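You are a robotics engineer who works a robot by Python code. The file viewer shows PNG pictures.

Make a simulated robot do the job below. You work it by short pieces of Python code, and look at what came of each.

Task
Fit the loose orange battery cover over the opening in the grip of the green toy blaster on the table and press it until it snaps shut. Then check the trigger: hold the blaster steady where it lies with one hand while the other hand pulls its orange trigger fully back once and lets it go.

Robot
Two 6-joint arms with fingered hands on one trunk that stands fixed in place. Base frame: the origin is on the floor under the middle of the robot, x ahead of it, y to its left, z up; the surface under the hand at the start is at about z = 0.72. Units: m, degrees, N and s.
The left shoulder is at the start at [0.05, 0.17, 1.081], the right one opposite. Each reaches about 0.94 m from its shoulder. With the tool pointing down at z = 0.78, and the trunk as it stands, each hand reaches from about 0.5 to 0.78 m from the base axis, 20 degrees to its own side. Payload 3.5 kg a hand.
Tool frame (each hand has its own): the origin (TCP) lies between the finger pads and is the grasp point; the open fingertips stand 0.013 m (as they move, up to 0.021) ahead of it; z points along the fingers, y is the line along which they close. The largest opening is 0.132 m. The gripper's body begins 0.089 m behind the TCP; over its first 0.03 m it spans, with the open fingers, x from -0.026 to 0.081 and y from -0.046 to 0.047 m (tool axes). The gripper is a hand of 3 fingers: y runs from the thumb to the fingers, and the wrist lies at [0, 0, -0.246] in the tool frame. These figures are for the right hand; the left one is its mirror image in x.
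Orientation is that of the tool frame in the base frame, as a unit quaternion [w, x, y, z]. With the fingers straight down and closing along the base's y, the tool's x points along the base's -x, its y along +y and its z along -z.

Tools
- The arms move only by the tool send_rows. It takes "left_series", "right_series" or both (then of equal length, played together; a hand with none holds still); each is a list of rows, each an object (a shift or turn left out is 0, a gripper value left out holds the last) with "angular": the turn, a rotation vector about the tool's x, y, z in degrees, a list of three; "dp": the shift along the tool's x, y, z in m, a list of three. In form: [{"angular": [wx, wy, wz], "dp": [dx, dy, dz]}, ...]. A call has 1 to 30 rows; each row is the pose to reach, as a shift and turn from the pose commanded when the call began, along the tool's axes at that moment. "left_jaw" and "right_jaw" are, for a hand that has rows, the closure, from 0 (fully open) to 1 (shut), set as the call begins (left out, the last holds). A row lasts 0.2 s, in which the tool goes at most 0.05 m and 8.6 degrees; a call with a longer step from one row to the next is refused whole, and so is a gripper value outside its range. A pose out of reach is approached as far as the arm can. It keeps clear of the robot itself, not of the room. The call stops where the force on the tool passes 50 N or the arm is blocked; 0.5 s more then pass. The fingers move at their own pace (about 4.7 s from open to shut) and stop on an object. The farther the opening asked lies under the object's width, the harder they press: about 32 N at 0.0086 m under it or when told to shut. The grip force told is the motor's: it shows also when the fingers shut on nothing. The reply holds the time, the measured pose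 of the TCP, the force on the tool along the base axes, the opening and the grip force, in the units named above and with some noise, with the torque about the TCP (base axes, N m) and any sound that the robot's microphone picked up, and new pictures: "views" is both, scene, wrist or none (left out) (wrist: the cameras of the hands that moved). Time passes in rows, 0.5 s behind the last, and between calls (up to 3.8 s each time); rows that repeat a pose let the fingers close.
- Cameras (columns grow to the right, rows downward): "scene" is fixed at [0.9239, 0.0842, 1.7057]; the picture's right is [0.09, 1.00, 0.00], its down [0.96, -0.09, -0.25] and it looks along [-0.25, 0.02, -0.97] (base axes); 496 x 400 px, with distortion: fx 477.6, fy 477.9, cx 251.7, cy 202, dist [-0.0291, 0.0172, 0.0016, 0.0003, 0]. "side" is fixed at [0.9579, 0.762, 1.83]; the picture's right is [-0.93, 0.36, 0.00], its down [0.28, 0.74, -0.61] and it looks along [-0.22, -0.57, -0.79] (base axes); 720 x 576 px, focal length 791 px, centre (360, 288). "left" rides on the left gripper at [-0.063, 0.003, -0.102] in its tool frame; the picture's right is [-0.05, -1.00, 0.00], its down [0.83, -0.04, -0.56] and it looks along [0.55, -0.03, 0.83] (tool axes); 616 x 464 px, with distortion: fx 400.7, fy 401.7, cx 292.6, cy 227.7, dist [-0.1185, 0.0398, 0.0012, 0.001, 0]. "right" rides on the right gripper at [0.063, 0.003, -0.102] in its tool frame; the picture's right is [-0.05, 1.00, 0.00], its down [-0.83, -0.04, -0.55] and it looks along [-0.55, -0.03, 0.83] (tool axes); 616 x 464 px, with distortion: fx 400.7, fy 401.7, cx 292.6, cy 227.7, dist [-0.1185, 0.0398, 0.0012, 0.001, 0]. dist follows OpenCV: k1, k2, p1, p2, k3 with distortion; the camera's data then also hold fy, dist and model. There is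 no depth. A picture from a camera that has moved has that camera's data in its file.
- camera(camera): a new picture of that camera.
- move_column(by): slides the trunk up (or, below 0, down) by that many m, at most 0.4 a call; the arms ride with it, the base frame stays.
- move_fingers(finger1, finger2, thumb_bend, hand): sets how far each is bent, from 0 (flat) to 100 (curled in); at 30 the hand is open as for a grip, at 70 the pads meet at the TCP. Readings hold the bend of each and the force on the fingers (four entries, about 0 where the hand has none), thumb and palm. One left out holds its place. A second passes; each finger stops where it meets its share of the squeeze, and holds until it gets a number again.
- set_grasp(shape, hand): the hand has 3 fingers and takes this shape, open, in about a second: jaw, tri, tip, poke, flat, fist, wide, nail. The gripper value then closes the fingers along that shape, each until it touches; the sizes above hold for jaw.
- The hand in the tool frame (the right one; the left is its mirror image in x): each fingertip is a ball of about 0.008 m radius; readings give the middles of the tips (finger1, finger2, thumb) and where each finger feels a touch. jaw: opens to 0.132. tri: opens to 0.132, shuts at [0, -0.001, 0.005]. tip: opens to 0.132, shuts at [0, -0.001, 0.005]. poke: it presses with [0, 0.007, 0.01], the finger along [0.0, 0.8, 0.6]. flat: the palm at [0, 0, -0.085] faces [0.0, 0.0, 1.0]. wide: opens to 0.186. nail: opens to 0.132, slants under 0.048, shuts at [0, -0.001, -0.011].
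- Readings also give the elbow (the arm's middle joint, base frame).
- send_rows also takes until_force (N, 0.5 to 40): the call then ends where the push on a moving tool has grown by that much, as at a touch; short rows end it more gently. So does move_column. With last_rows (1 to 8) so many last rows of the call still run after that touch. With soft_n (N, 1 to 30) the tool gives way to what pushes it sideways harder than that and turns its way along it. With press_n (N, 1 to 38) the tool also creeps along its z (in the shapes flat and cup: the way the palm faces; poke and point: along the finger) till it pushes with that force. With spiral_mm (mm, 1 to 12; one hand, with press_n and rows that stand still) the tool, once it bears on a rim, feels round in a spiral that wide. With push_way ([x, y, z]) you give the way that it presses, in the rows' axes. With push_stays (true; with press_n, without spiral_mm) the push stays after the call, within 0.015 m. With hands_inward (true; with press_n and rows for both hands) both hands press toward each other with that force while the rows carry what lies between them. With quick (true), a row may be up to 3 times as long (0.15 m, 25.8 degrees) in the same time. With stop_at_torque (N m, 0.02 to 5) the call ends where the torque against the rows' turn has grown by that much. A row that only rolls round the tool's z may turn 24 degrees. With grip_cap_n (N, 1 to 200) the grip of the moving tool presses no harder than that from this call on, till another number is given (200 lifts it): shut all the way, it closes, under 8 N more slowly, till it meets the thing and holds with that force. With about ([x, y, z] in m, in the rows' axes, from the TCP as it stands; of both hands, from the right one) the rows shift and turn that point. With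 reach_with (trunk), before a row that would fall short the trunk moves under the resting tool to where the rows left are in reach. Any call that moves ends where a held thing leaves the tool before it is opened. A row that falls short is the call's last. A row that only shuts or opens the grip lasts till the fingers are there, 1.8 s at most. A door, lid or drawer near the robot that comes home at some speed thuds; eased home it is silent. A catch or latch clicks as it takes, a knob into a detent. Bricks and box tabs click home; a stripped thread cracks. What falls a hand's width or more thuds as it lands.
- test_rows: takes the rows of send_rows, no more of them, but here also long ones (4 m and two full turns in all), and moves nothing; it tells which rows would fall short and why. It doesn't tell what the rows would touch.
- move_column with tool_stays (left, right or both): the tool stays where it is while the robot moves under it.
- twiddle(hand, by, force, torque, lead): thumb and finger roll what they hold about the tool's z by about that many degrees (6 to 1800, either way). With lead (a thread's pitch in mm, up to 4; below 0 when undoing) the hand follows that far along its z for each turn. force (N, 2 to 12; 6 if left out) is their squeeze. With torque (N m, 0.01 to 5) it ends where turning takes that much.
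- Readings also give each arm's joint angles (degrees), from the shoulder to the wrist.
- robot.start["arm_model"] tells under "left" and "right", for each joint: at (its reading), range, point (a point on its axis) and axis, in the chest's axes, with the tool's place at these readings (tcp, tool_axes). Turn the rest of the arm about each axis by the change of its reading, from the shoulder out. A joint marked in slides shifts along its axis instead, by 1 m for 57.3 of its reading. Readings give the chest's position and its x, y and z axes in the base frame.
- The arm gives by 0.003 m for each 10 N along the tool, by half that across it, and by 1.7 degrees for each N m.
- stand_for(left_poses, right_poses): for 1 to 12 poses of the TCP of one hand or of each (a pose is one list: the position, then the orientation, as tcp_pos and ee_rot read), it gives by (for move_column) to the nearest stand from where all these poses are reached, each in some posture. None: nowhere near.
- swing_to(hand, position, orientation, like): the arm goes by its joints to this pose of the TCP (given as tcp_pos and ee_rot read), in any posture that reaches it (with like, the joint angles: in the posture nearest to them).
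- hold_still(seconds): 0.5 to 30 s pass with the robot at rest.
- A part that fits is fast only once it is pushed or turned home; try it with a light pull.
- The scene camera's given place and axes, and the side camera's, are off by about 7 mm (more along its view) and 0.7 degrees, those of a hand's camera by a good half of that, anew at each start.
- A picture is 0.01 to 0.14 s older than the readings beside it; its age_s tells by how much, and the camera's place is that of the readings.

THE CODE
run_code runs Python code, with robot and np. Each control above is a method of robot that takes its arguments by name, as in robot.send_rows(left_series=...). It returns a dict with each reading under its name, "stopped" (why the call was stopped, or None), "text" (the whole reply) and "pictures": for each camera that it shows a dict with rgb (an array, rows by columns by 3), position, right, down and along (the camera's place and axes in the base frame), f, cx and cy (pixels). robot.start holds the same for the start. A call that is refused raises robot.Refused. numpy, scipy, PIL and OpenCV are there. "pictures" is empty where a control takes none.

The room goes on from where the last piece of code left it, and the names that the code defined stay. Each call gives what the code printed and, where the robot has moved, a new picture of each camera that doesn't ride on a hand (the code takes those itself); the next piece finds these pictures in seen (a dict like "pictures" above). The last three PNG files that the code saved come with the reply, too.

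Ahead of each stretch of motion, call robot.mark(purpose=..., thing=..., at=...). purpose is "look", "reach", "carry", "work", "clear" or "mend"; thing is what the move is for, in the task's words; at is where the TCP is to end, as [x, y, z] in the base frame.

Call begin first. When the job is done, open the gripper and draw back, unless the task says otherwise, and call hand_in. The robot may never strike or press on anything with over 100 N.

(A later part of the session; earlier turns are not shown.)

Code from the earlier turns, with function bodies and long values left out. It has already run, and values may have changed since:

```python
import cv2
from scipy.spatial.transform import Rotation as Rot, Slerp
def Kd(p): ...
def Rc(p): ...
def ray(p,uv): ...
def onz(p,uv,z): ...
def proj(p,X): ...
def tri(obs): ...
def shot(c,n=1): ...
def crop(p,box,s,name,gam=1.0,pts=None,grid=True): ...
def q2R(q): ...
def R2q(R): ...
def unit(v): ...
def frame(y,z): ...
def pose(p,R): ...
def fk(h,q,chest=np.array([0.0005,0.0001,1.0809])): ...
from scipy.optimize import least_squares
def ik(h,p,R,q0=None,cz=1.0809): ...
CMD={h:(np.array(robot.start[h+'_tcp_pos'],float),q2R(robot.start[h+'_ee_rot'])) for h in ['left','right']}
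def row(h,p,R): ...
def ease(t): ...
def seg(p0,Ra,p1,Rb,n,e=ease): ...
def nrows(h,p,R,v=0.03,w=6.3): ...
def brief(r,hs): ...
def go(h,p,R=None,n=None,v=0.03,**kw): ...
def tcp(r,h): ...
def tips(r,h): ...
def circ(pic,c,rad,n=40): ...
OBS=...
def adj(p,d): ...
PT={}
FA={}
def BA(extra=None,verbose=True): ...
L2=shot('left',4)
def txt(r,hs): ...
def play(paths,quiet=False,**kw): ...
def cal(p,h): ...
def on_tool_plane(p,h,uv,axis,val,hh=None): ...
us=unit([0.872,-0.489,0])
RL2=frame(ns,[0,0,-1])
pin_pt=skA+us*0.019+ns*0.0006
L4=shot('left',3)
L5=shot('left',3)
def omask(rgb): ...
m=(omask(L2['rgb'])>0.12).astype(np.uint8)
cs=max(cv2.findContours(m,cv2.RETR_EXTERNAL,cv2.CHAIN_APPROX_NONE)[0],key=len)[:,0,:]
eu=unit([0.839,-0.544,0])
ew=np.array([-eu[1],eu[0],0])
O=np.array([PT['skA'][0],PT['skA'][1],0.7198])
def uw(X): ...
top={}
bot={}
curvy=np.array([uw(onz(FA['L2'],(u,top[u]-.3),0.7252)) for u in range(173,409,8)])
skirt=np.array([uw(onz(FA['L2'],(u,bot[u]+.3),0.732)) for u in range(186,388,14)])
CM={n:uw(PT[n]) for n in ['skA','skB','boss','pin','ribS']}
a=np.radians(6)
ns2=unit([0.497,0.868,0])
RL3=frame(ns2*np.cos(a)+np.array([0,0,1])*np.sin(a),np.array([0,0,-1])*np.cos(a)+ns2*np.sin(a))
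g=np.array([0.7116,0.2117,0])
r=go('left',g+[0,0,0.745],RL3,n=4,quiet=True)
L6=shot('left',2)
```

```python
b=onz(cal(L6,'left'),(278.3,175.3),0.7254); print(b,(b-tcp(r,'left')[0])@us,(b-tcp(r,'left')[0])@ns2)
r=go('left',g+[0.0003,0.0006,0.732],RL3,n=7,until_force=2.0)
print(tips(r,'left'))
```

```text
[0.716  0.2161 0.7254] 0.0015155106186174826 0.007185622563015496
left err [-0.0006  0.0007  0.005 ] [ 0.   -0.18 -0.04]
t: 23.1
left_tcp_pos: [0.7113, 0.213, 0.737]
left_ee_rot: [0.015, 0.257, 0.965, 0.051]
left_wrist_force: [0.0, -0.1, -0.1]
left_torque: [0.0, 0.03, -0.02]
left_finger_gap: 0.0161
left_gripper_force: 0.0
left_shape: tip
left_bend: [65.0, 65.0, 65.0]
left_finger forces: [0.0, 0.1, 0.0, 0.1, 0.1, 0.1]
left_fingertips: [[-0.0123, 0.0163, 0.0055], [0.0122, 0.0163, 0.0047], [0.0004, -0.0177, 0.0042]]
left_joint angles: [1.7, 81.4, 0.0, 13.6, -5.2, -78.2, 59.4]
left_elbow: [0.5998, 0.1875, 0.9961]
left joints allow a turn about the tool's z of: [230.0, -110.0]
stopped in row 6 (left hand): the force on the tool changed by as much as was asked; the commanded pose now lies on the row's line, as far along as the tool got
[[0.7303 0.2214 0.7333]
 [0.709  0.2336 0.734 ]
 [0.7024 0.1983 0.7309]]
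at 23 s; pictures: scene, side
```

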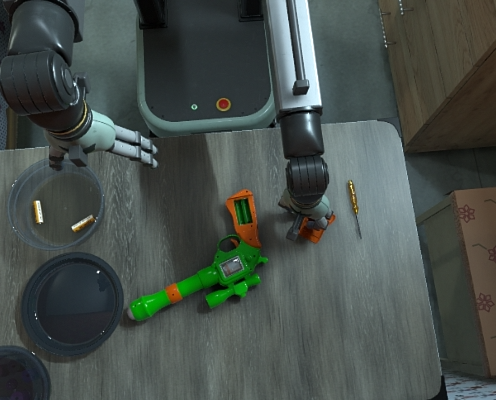

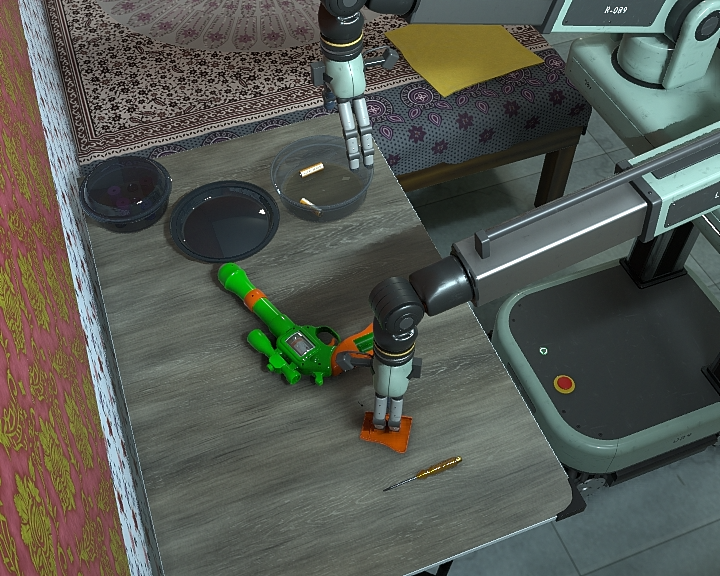

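```python
CMD['left']=(np.array([0.7116,0.2126,0.737]),RL3)
r=play({'left':[CMD['left']]*5},press_n=3)
print(tips(r,'left')); p,R=tcp(r,'left')
print([None if t is None else (p+R@np.array(t)).round(4) for t in r.get('left_touch',[])])
L7=shot('left',2);L7['r']=r
crop(L7,(100,20,450,350),3,'a.png',.7)
```

```text
left err [ 0.0006 -0.0005  0.0002] [-0.16  0.1  -0.03]
t: 24.4
left_tcp_pos: [0.7122, 0.2121, 0.7372]
left_ee_rot: [0.013, 0.257, 0.965, 0.049]
left_wrist_force: [-1.0, -0.4, 1.9]
left_mean force: [-0.83, -0.24, 2.76]
left_torque: [-0.06, 0.01, 0.01]
left_finger_gap: 0.0167
left_gripper_force: 0.0
left_shape: tip
left_bend: [65.0, 65.0, 65.0]
left_finger forces: [0.0, 0.0, 0.1, 0.1, 2.6, 0.0]
left_fingertips: [[-0.0123, 0.0163, 0.0055], [0.0122, 0.0163, 0.0047], [0.0004, -0.0177, 0.0042]]
left_touch: [-, -, [0.0002, -0.0204, 0.0149]]
left_joint angles: [1.8, 81.4, 0.0, 13.6, -5.1, -78.2, 59.3]
left_elbow: [0.6009, 0.1896, 0.9977]
left joints allow a turn about the tool's z of: [230.0, -110.0]
[[0.7312 0.2205 0.7334]
 [0.7099 0.2326 0.7342]
 [0.7033 0.1974 0.7312]]
[None, None, array([0.7027, 0.1959, 0.7203])]
at 24 s; pictures: scene, side, a.png
```

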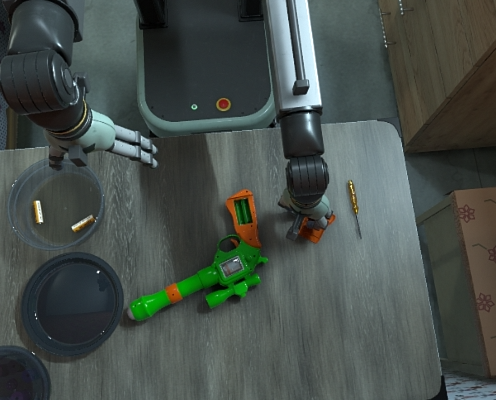

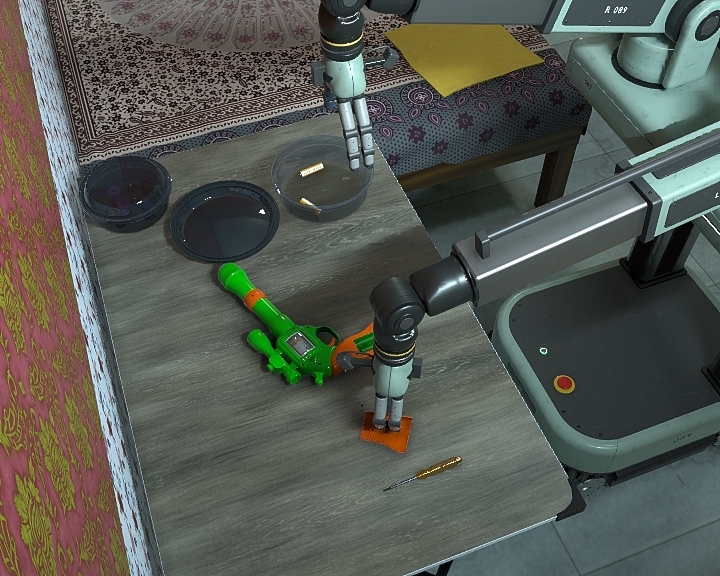

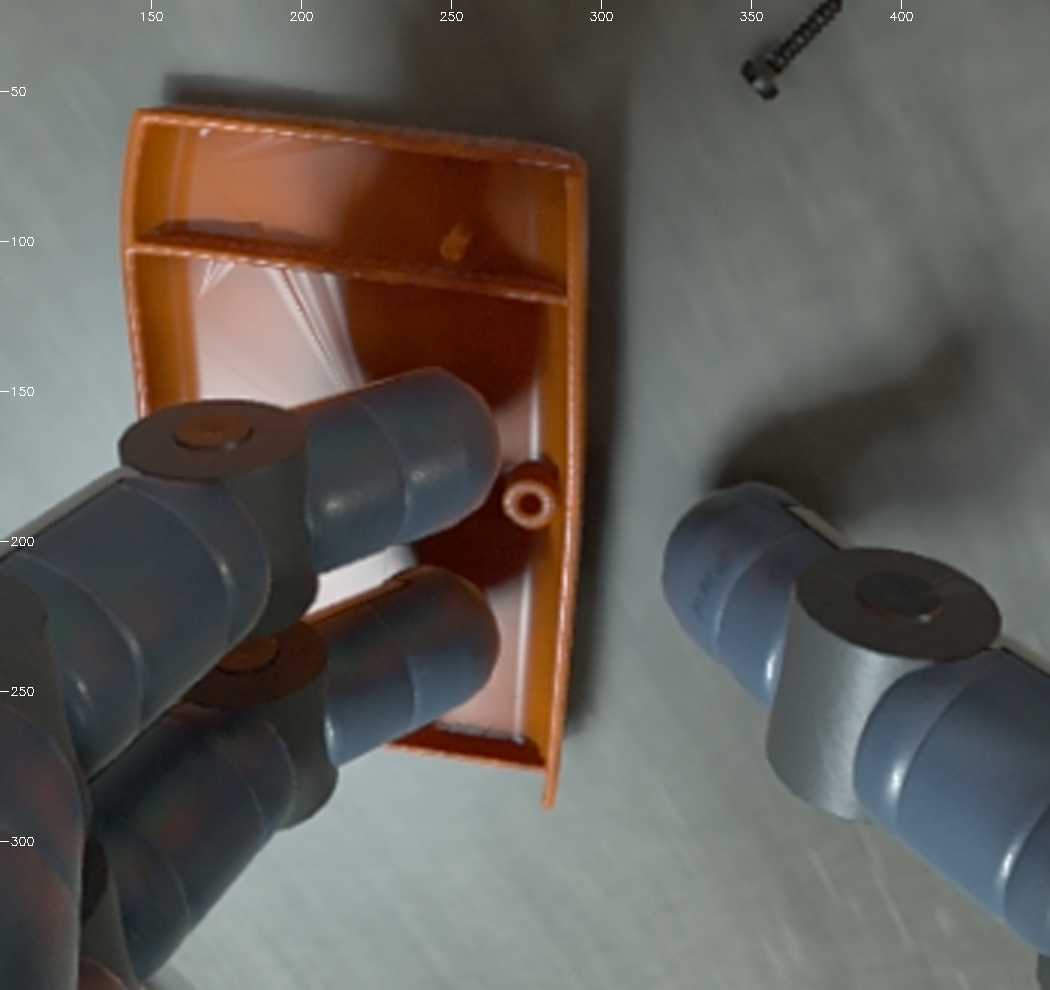

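```python
def touches(r,h):
    p,R=tcp(r,h); return [None if t is None else (p+R@np.array(t)).round(4) for t in (r.get(h+'_touch') or [])]
CMD['left']=(np.array([0.7118,0.2124,0.7368]),RL3)
r=play({'left':[CMD['left']]*7},press_n=3,left_jaw=0.955,grip_cap_n=8)
print(tips(r,'left'),touches(r,'left'))
L7=shot('left',2);L7['r']=r
crop(L7,(100,20,450,350),3,'a.png',.7)
```

```text
left err [ 0.0008 -0.0005 -0.0004] [-0.08 -0.04 -0.04]
t: 26.6
left_tcp_pos: [0.7126, 0.2119, 0.7364]
left_ee_rot: [0.014, 0.257, 0.965, 0.05]
left_wrist_force: [-0.2, 0.5, 5.0]
left_mean force: [-0.17, -0.02, 3.01]
left_torque: [-0.06, 0.05, -0.09]
left_finger_gap: 0.0047
left_gripper_force: 0.0
left_shape: tip
left_bend: [68.0, 68.0, 69.0]
left_finger forces: [0.1, 0.1, 0.0, 0.0, 5.6, 0.0]
left_fingertips: [[-0.0113, 0.0106, 0.0051], [0.0122, 0.0112, 0.0052], [-0.0004, -0.0109, 0.0048]]
left_touch: [-, -, [0.0013, -0.0128, 0.0154]]
left_joint angles: [1.8, 81.3, 0.0, 13.6, -5.2, -78.1, 59.3]
left_elbow: [0.6009, 0.1896, 0.9977]
left joints allow a turn about the tool's z of: [230.0, -110.0]
[[0.7279 0.2159 0.7324]
 [0.7078 0.2281 0.7324]
 [0.7078 0.2027 0.7305]] [None, None, array([0.706 , 0.2029, 0.7198])]
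at 27 s; pictures: scene, side, a.png
```

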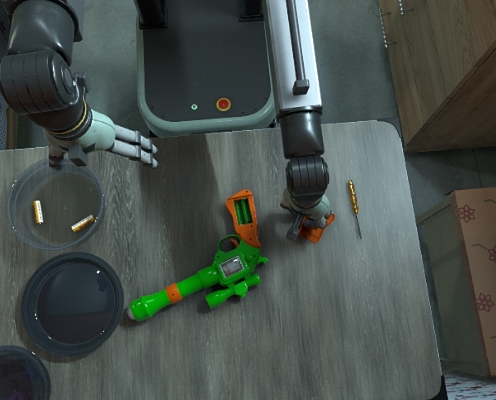

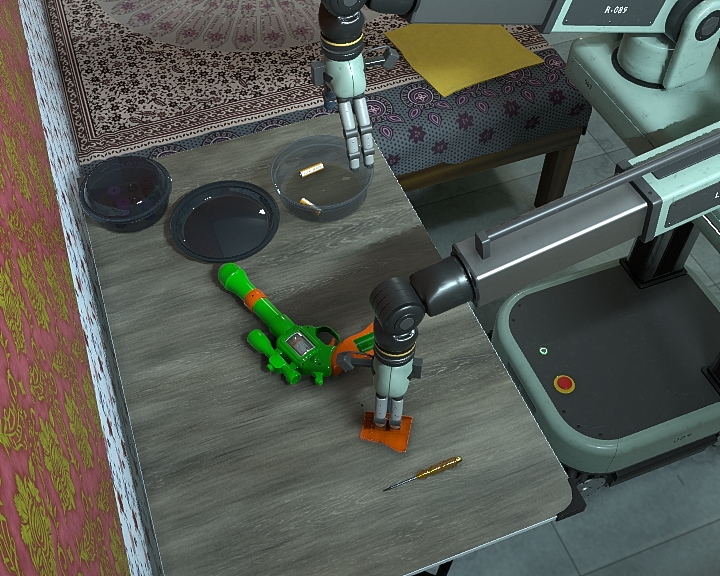

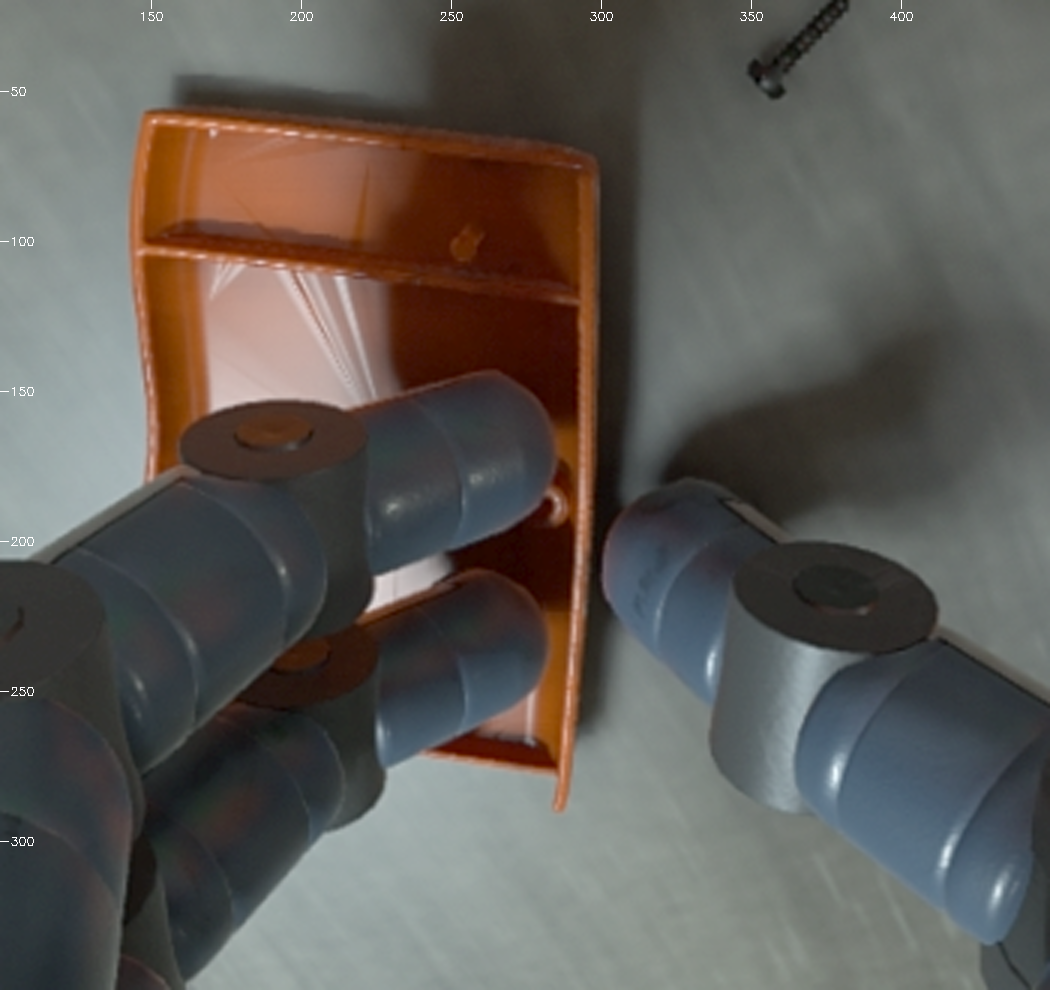

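```python
a=np.radians(4)
RL4=frame(ns2*np.cos(a)+np.array([0,0,1])*np.sin(a),np.array([0,0,-1])*np.cos(a)+ns2*np.sin(a))
CMD['left']=(np.array([0.7122,0.2121,0.736]),RL3)
r=play({'left':[(CMD['left'][0],RL4)]*6},left_jaw=1.0,grip_cap_n=8)
print(tips(r,'left'),touches(r,'left'))
L8=shot('left',2);L8['r']=r
crop(L8,(100,20,450,350),3,'a.png',.7)
```

```text
left err [-0.0005 -0.0002 -0.0017] [0.28 0.04 0.  ]
t: 28.0
left_tcp_pos: [0.7117, 0.2119, 0.7343]
left_ee_rot: [0.008, 0.257, 0.966, 0.036]
left_wrist_force: [-0.2, -0.8, 2.6]
left_mean force: [-0.36, -0.64, 2.96]
left_torque: [0.0, -0.05, -0.02]
left_finger_gap: 0.0
left_gripper_force: 7.8
left_shape: tip
left_bend: [71.0, 71.0, 70.0]
left_finger forces: [4.2, 3.6, 0.0, 0.1, 8.9, 0.0]
left_fingertips: [[-0.0123, 0.007, 0.0052], [0.012, 0.007, 0.005], [0.0009, -0.0063, 0.0041]]
left_touch: [[-0.0111, 0.0018, 0.0056], [0.0126, 0.0005, 0.004], [0.0, -0.0014, 0.0061]]
left_joint angles: [2.3, 81.4, 0.0, 13.8, -3.7, -79.3, 58.5]
left_elbow: [0.6052, 0.1917, 0.9945]
left joints allow a turn about the tool's z of: [230.0, -110.0]
[[0.726  0.2122 0.7296]
 [0.7049 0.2242 0.7299]
 [0.7079 0.2072 0.7298]] [array([0.7224, 0.2083, 0.7288]), array([0.7011, 0.2189, 0.7304]), array([0.7112, 0.2111, 0.7281])]
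at 28 s; pictures: scene, side, a.png
```

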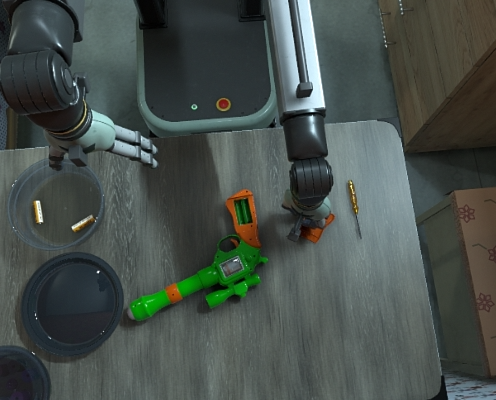

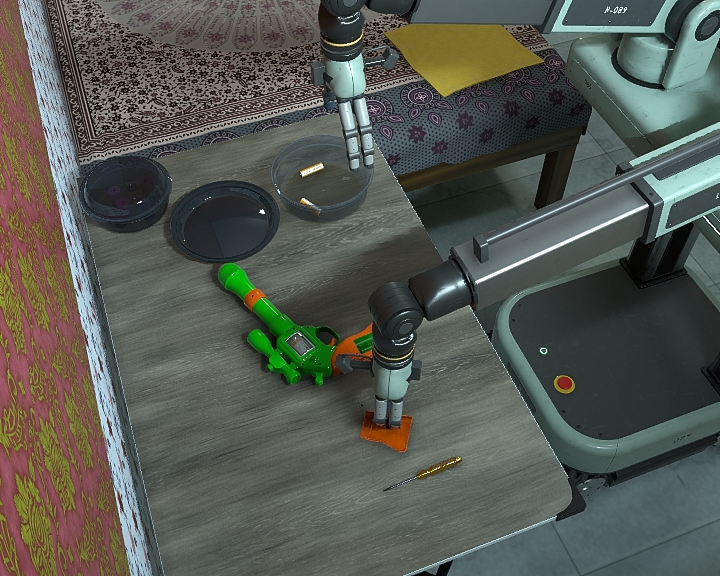

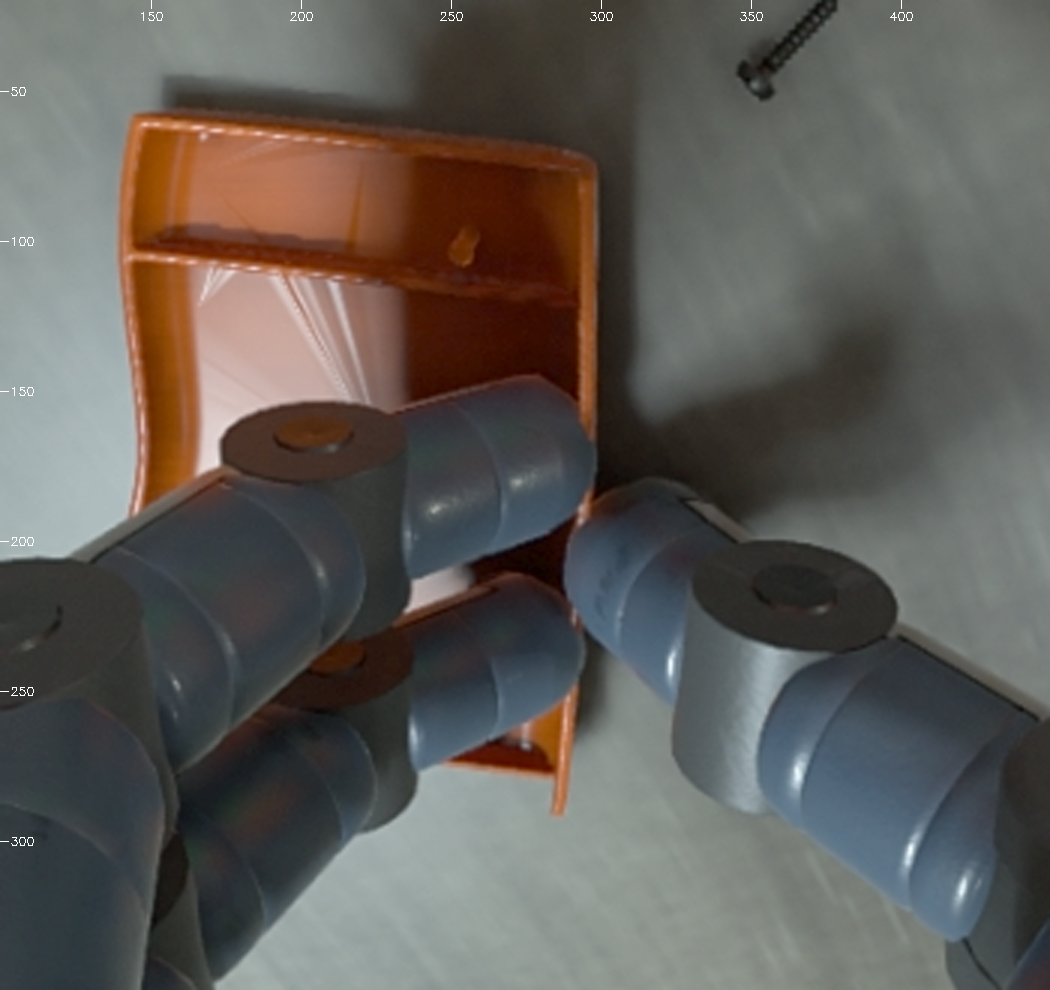

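```python
robot.mark(purpose='carry',thing='orange battery cover',at=[0.66,0.17,0.85])
CMD['left']=(np.array([0.7119,0.212,0.7345]),RL4)
p0=CMD['left'][0]
r=play({'left':[(p0+[0,0,d],RL4) for d in [0.004,0.011,0.019,0.027,0.033]]})
print(tips(r,'left'),touches(r,'left'))
L9=shot('left',3);L9['r']=r
crop(L9,(100,20,450,350),3,'a.png',.7)
```

```text
left err [-0.0006 -0.0005 -0.0002] [0.28 0.04 0.  ]
t: 29.6
left_tcp_pos: [0.7113, 0.2115, 0.7673]
left_ee_rot: [0.008, 0.257, 0.966, 0.036]
left_wrist_force: [-0.1, -0.2, -0.9]
left_torque: [0.01, -0.02, -0.02]
left_finger_gap: 0.0
left_gripper_force: 8.2
left_shape: tip
left_bend: [72.0, 72.0, 71.0]
left_finger forces: [0.1, 0.0, 0.0, 0.0, 0.0, 0.0]
left_fingertips: [[-0.012, 0.0042, 0.0035], [0.0116, 0.0045, 0.0048], [0.0002, -0.0038, 0.0026]]
left_joint angles: [2.2, 84.1, 0.0, 13.6, -3.7, -82.1, 58.4]
left_elbow: [0.6066, 0.1901, 1.0204]
left joints allow a turn about the tool's z of: [230.0, -110.0]
[[0.7239 0.2094 0.7641]
 [0.7036 0.2215 0.7629]
 [0.7093 0.2085 0.7644]] []
at 30 s; pictures: scene, side, a.png
```

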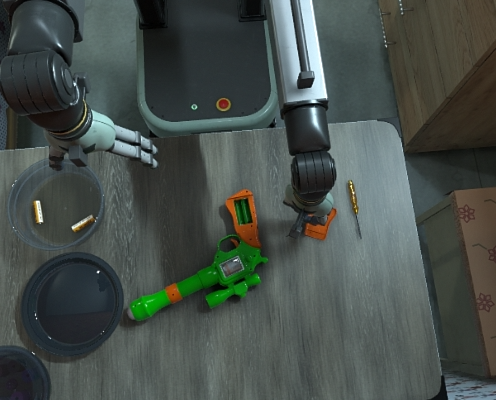

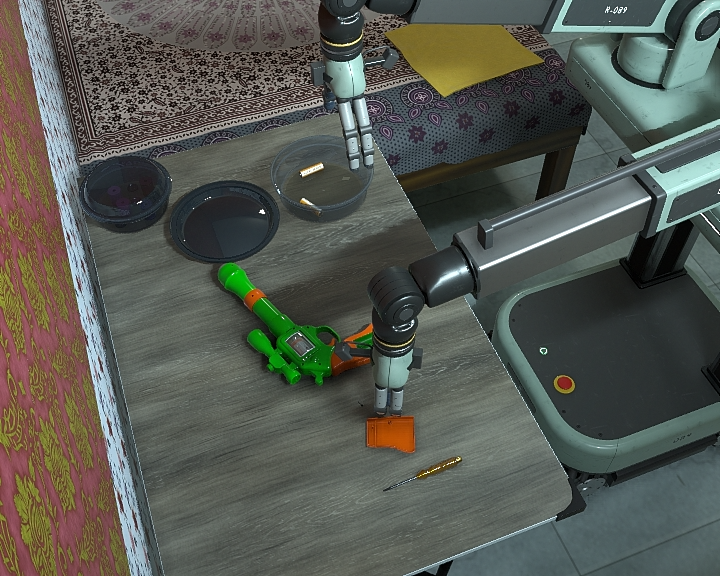

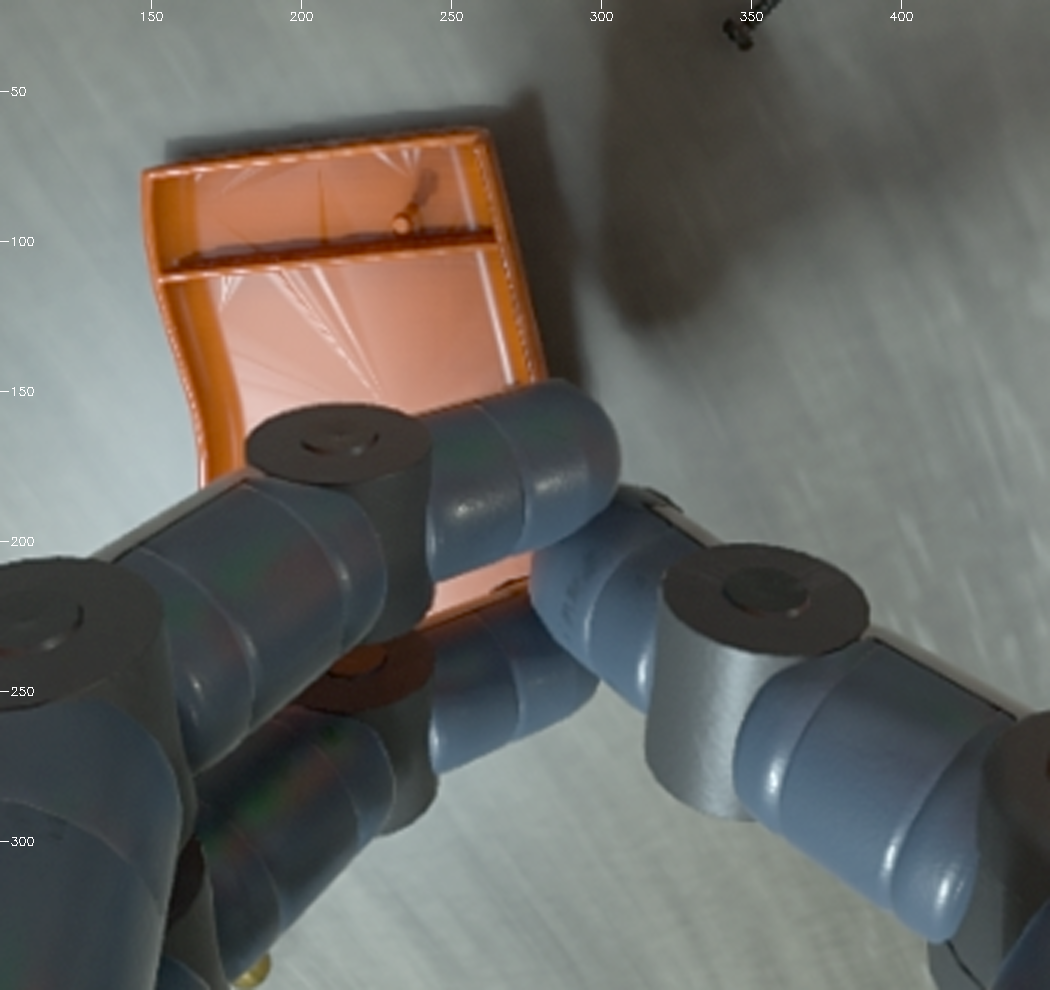

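```python
robot.mark(purpose='mend',thing='orange battery cover',at=[0.722,0.24,0.73])
r=robot.set_grasp(shape='nail',hand='left'); txt(r,['left'])
L10=shot('left',3);L10['r']=r
crop(L10,(110,40,340,240),5,'a.png',.8)
```

```text
t: 30.5
left_tcp_pos: [0.7113, 0.2116, 0.7672]
left_ee_rot: [0.008, 0.257, 0.966, 0.036]
left_wrist_force: [0.0, 0.3, 0.1]
left_torque: [-0.01, 0.02, -0.03]
left_finger_gap: 0.1316
left_gripper_force: 0.1
left_shape: nail
left_bend: [32.0, 31.0, 32.0]
left_finger forces: [0.0, 0.1, 0.0, 0.0, 0.0, 0.0]
left_fingertips: [[-0.012, 0.0705, 0.0074], [0.0116, 0.071, 0.0053], [0.0007, -0.0704, 0.0064]]
left_joint angles: [2.2, 84.1, 0.0, 13.6, -3.7, -82.1, 58.4]
left_elbow: [0.6066, 0.1901, 1.0204]
at 30 s; pictures: scene, side, a.png
```

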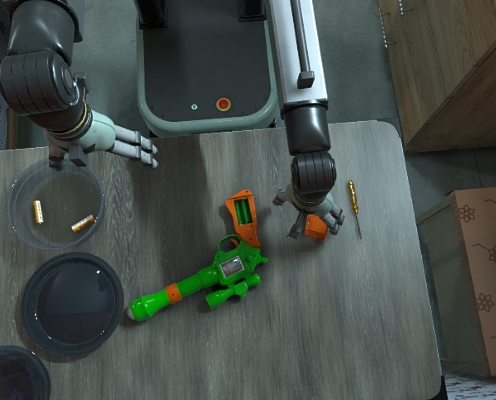

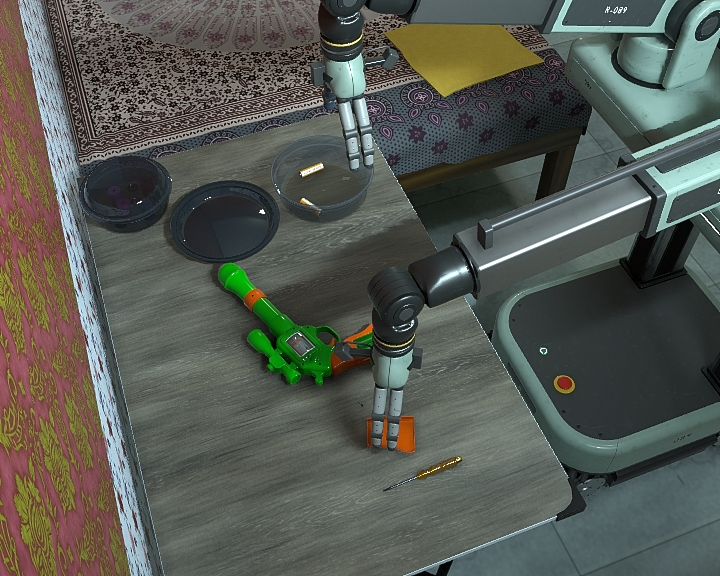

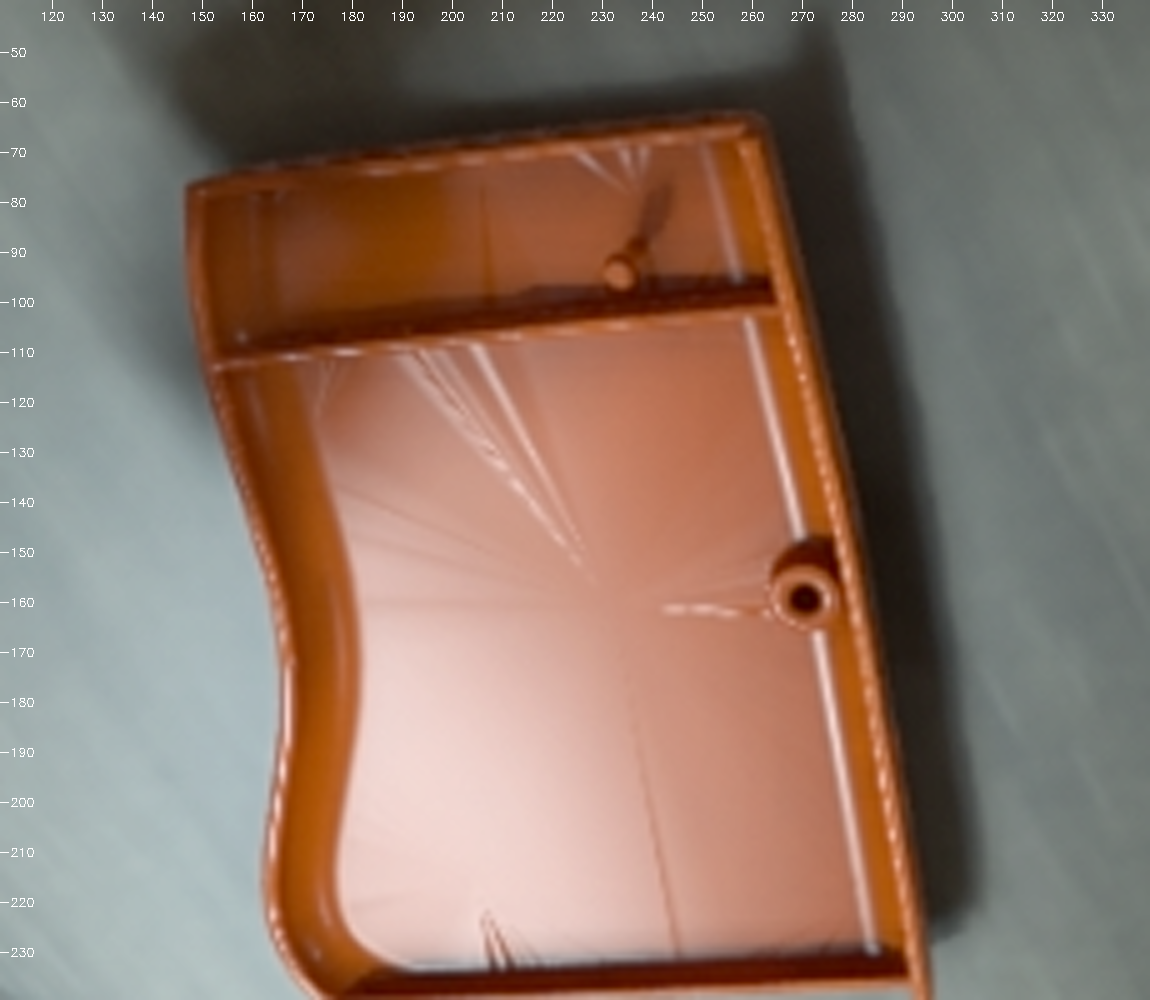

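```python
def fit_flat(p,h,d,x0=(0.68,0.23,-0.4)):
    A=cal(p,h); M=np.array([CM[k] for k in d]); uv=np.array(list(d.values()))
    def T(x): return Rot.from_rotvec([0,0,x[2]]).as_matrix(),np.array([x[0],x[1],0.7198])
    def f(x):
        R,t=T(x); return (proj(A,M@R.T+t)-uv).ravel()
    s=least_squares(f,x0,x_scale=[.001,.001,.01]); print('res',s.fun.round(1),np.degrees(s.x[2]))
    return T(s.x)
Rcv,tcv=fit_flat(L10,'left',{'cC':(146.5,76.3),'pin':(233.4,94.4),'boss':(270.5,159.3),'ribS':(265.5,101.5)})
cc=tcv+Rcv@[0.0367,0.0265,0];print(cc)
RL5=frame(Rcv[:,0],[0,0,-1])
r=go('left',[cc[0],cc[1],0.756],RL5,left_jaw=0.37)
L11=shot('left',3);L11['r']=r
crop(L11,(0,0,616,464),2,'a.png',.8)
```

```text
res [-2.1  0.4 -0.4 -0.2 -0.8  1.3  3.1 -0.9] -20.55804986136522
[0.7225 0.2422 0.7198]
left err [ 0.0005 -0.0011 -0.0018] [ 0.09  0.07 -0.38]
t: 33.6
left_tcp_pos: [0.723, 0.2411, 0.7542]
left_ee_rot: [-0.001, 0.824, 0.567, 0.0]
left_wrist_force: [0.3, 0.6, 0.6]
left_torque: [-0.03, 0.01, -0.01]
left_finger_gap: 0.0831
left_gripper_force: 0.1
left_shape: nail
left_bend: [45.0, 45.0, 45.0]
left_finger forces: [0.0, 0.1, 0.1, 0.0, 0.1, 0.0]
left_fingertips: [[-0.0124, 0.0492, 0.0053], [0.0126, 0.0487, 0.005], [0.0006, -0.0501, 0.0039]]
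left_joint angles: [6.1, 83.4, 0.0, 15.0, -0.1, -83.5, -26.9]
left_elbow: [0.625, 0.229, 1.0154]
left joints allow a turn about the tool's z of: [140.0, -200.0]
at 34 s; pictures: scene, side, a.png
```

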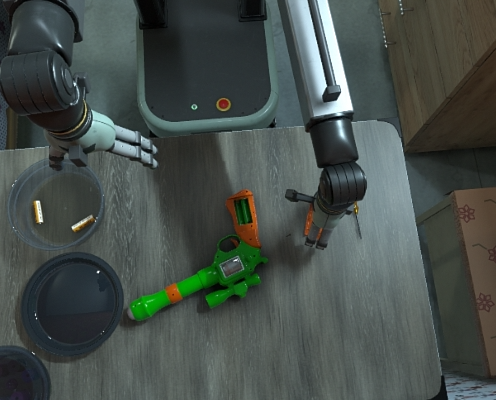

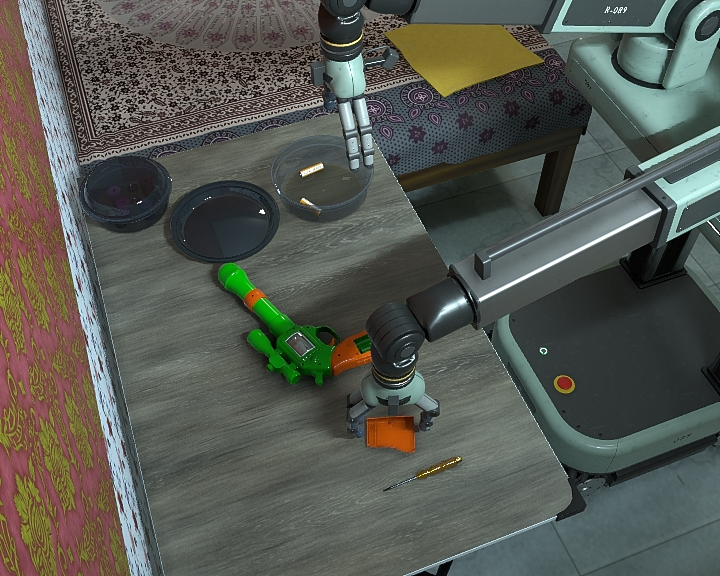

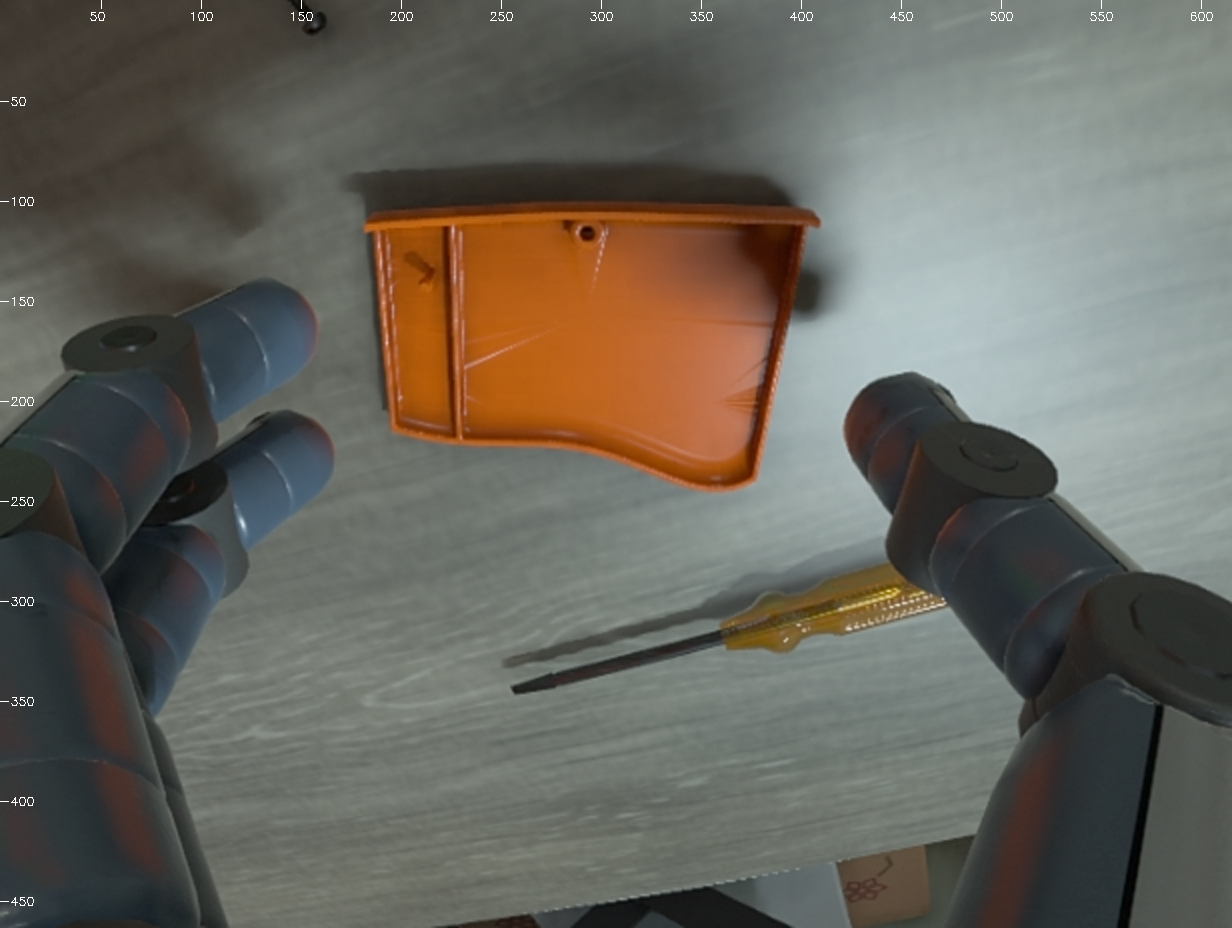

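```python
Rcv,tcv=fit_flat(L11,'left',{'cC':(195,216.5),'boss':(293.5,116),'skA':(410,111.5),'skB':(181.5,113),'cD':(377,239.5)})
cc=tcv+Rcv@[0.0367,0.0265,0];print(cc)
RL5=frame(Rcv[:,0],[0,0,-1])
CMD['left']=(np.array([0.7228,0.2415,0.7548]),CMD['left'][1])
robot.mark(purpose='reach',thing='orange battery cover',at=[float(cc[0]),float(cc[1]),0.734])
r=go('left',[cc[0],cc[1],0.731],RL5,n=7,until_force=2.0)
print(tips(r,'left'))
```

```text
res [-0.3 -1.6  0.2  1.3 -0.4 -0.7 -0.1  0.3  0.8  0.5] -21.102279512415905
[0.7211 0.2415 0.7198]
left err [0.0005 0.0019 0.0035] [-0.06  0.09 -0.09]
t: 35.8
left_tcp_pos: [0.7216, 0.2434, 0.7345]
left_ee_rot: [0.0, 0.825, 0.565, -0.001]
left_wrist_force: [-0.3, -0.8, 1.2]
left_torque: [0.01, -0.01, 0.0]
left_finger_gap: 0.0829
left_gripper_force: 0.1
left_shape: nail
left_bend: [45.0, 45.0, 45.0]
left_finger forces: [0.1, 0.5, 0.0, 0.0, 0.0, 0.0]
left_fingertips: [[-0.0124, 0.0492, 0.0053], [0.0126, 0.0487, 0.005], [0.0006, -0.0501, 0.0039]]
left_touch: [-, [0.0121, 0.0522, 0.0137], -]
left_joint angles: [6.2, 81.7, 0.0, 15.0, 0.0, -81.7, -27.4]
left_elbow: [0.6221, 0.2323, 0.9939]
left joints allow a turn about the tool's z of: [140.0, -200.0]
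stopped in row 7 (left hand): the force on the tool changed by as much as was asked; the commanded pose now lies on the row's line, as far along as the tool got
[[0.763  0.214  0.7292]
 [0.7716 0.2375 0.7294]
 [0.6751 0.2621 0.7307]]
at 36 s; pictures: scene, side
```

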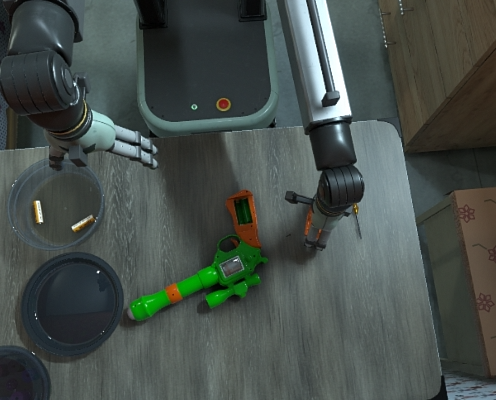

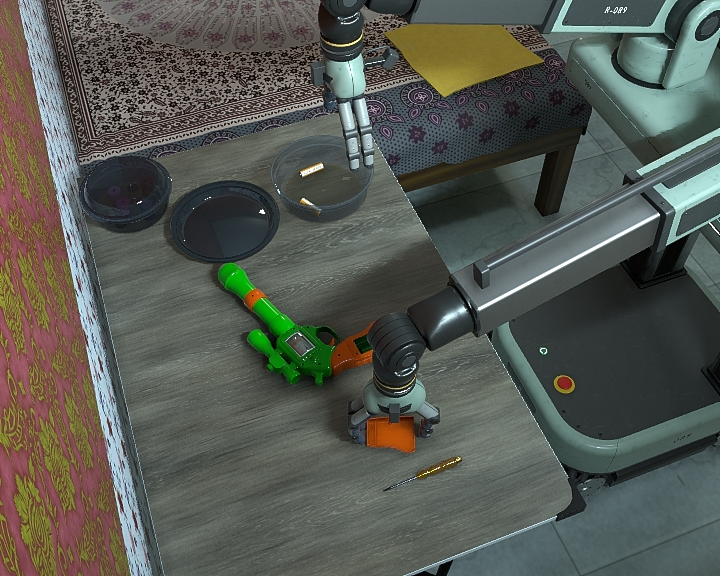

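```python
def st(r,h):
    print('t',r['t'],'pos',r[h+'_tcp_pos'],'F',r.get(h+'_mean force',r[h+'_wrist_force']),'gap',r[h+'_finger_gap'],'gf',r[h+'_gripper_force'],'ff',r[h+'_finger forces'],'\n  tips',np.array(r[h+'_fingertips']).tolist(),'\n  touch',[None if t is None else list(np.array(t).tolist()) for t in (r.get(h+'_touch') or [])],r['stopped'],[l for l in r['text'].split('\n') if 'sound' in l or 'heard' in l or 'click' in l])
r=play({'left':[CMD['left']]*9},quiet=True,press_n=4,left_jaw=1.0,grip_cap_n=3); st(r,'left')
L12=shot('left',3);L12['r']=r
crop(L12,(60,80,560,360),2,'a.png',.8)
r=robot.hold_still(seconds=0.6); st(r,'left')
L13=shot('left',3);L13['r']=r
crop(L13,(60,80,560,360),2,'b.png',.8)
```

```text
left err [-0.0009 -0.0004 -0.0125] [ 0.09  0.06 -0.  ]
t 40.7 pos [0.7207, 0.243, 0.722] F [-0.04, -0.15, -0.14] gap 0.0 gf 3.5 ff [0.5, 0.0, 0.0, 0.1, 0.0, 0.1] 
  tips [[-0.0116, 0.0021, -0.0108], [0.0124, 0.0029, -0.0112], [0.0002, -0.0067, -0.0121]] 
  touch [[-0.0111, 0.0269, -0.007], None, None] None []
t 41.3 pos [0.7207, 0.243, 0.7221] F [-0.15, 0.06, 0.65] gap 0.0 gf 3.4 ff [0.2, 0.0, 0.0, 0.1, 0.0, 0.1] 
  tips [[-0.0116, 0.0021, -0.0108], [0.0124, 0.0029, -0.0112], [0.0002, -0.0067, -0.0121]] 
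  touch [] None []
at 41 s; pictures: scene, side, a.png, b.png
```

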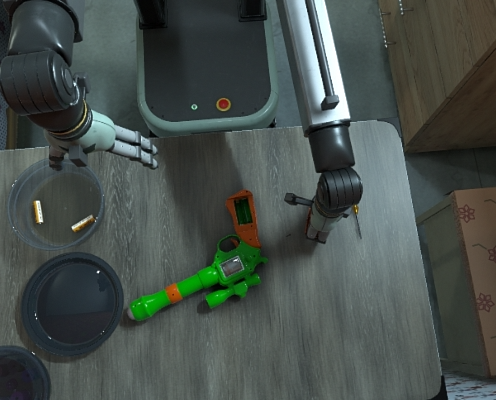

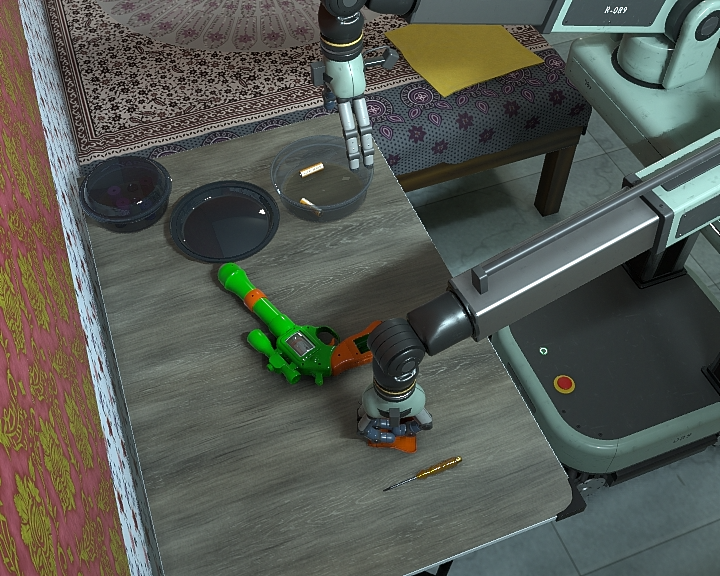

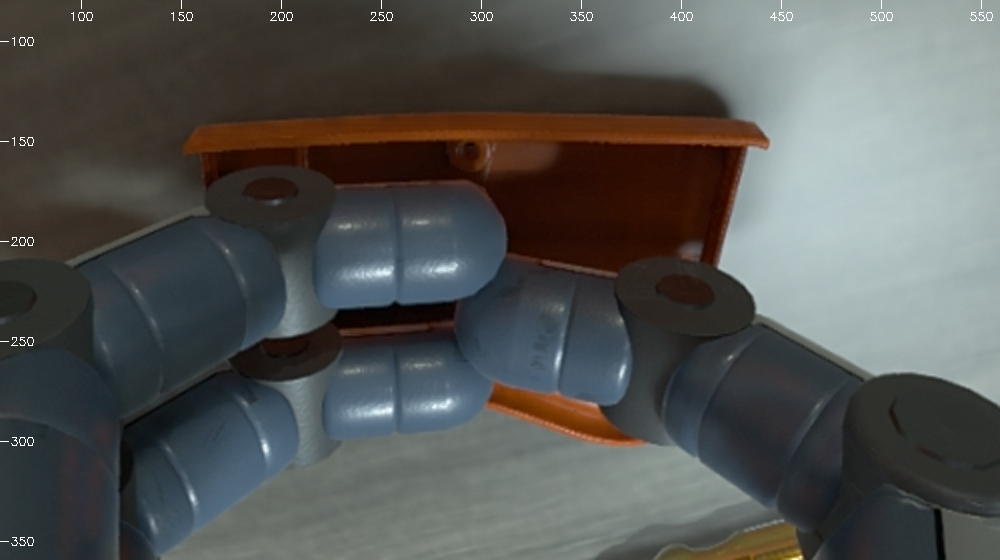

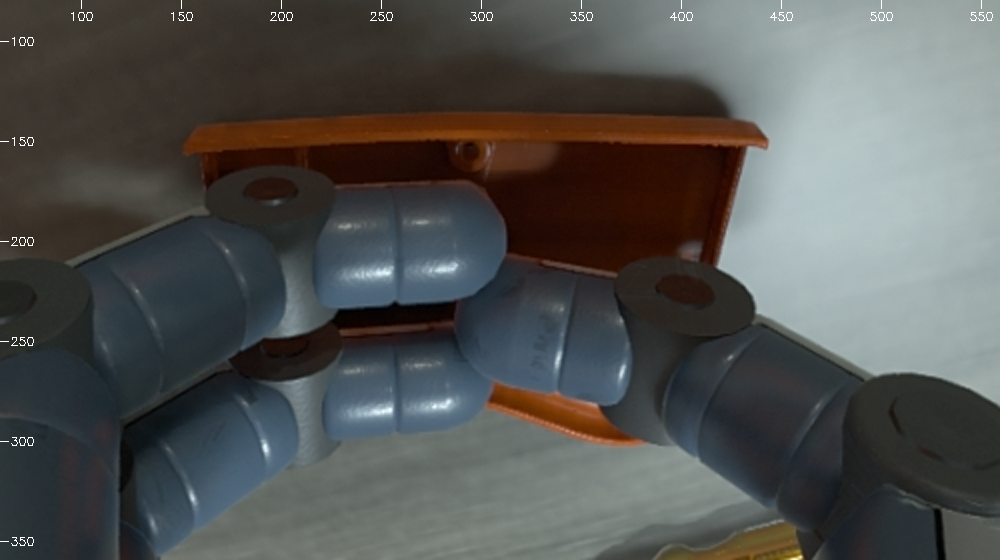

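```python
Rcv,tcv=fit_flat(L13,'left',{'boss':(294.5,155.5),'skA':(444,153),'skB':(151,156)})
cc=tcv+Rcv@[0.054,0.0265,0];print(cc)
RL6=frame(Rcv[:,1],[0,0,-1])
robot.mark(purpose='mend',thing='orange battery cover',at=[float(cc[0]),float(cc[1]),0.735])
p0=CMD['left'][0]
path=[(p0+[0,0,0.007],RL5),(p0+[0,0,0.018],RL5)]+seg(p0+[0,0,0.024],RL5,np.array([cc[0],cc[1],0.742]),RL6,14)
r=play({'left':path},quiet=True,left_jaw=0.61,grip_cap_n=3); st(r,'left')
L14=shot('left',3);L14['r']=r
crop(L14,(0,0,616,464),2,'a.png',.8)
```

```text
res [ 0.3  2.2  1.5 -0.7 -1.8 -0.7] -21.37865941438673
[0.7349 0.2357 0.7198]
left err [ 0.0003  0.0009 -0.0007] [ 0.2  -0.16 -0.18]
t 44.9 pos [0.7352, 0.2366, 0.7413] F [-0.3, -0.3, -0.4] gap 0.0509 gf 0.1 ff [0.1, 0.1, 0.0, 0.0, 0.0, 0.0] 
  tips [[-0.0116, 0.0327, -0.008], [0.0118, 0.0338, -0.0078], [0.0, -0.0354, -0.0088]] 
  touch [] None []
at 45 s; pictures: scene, side, a.png
```

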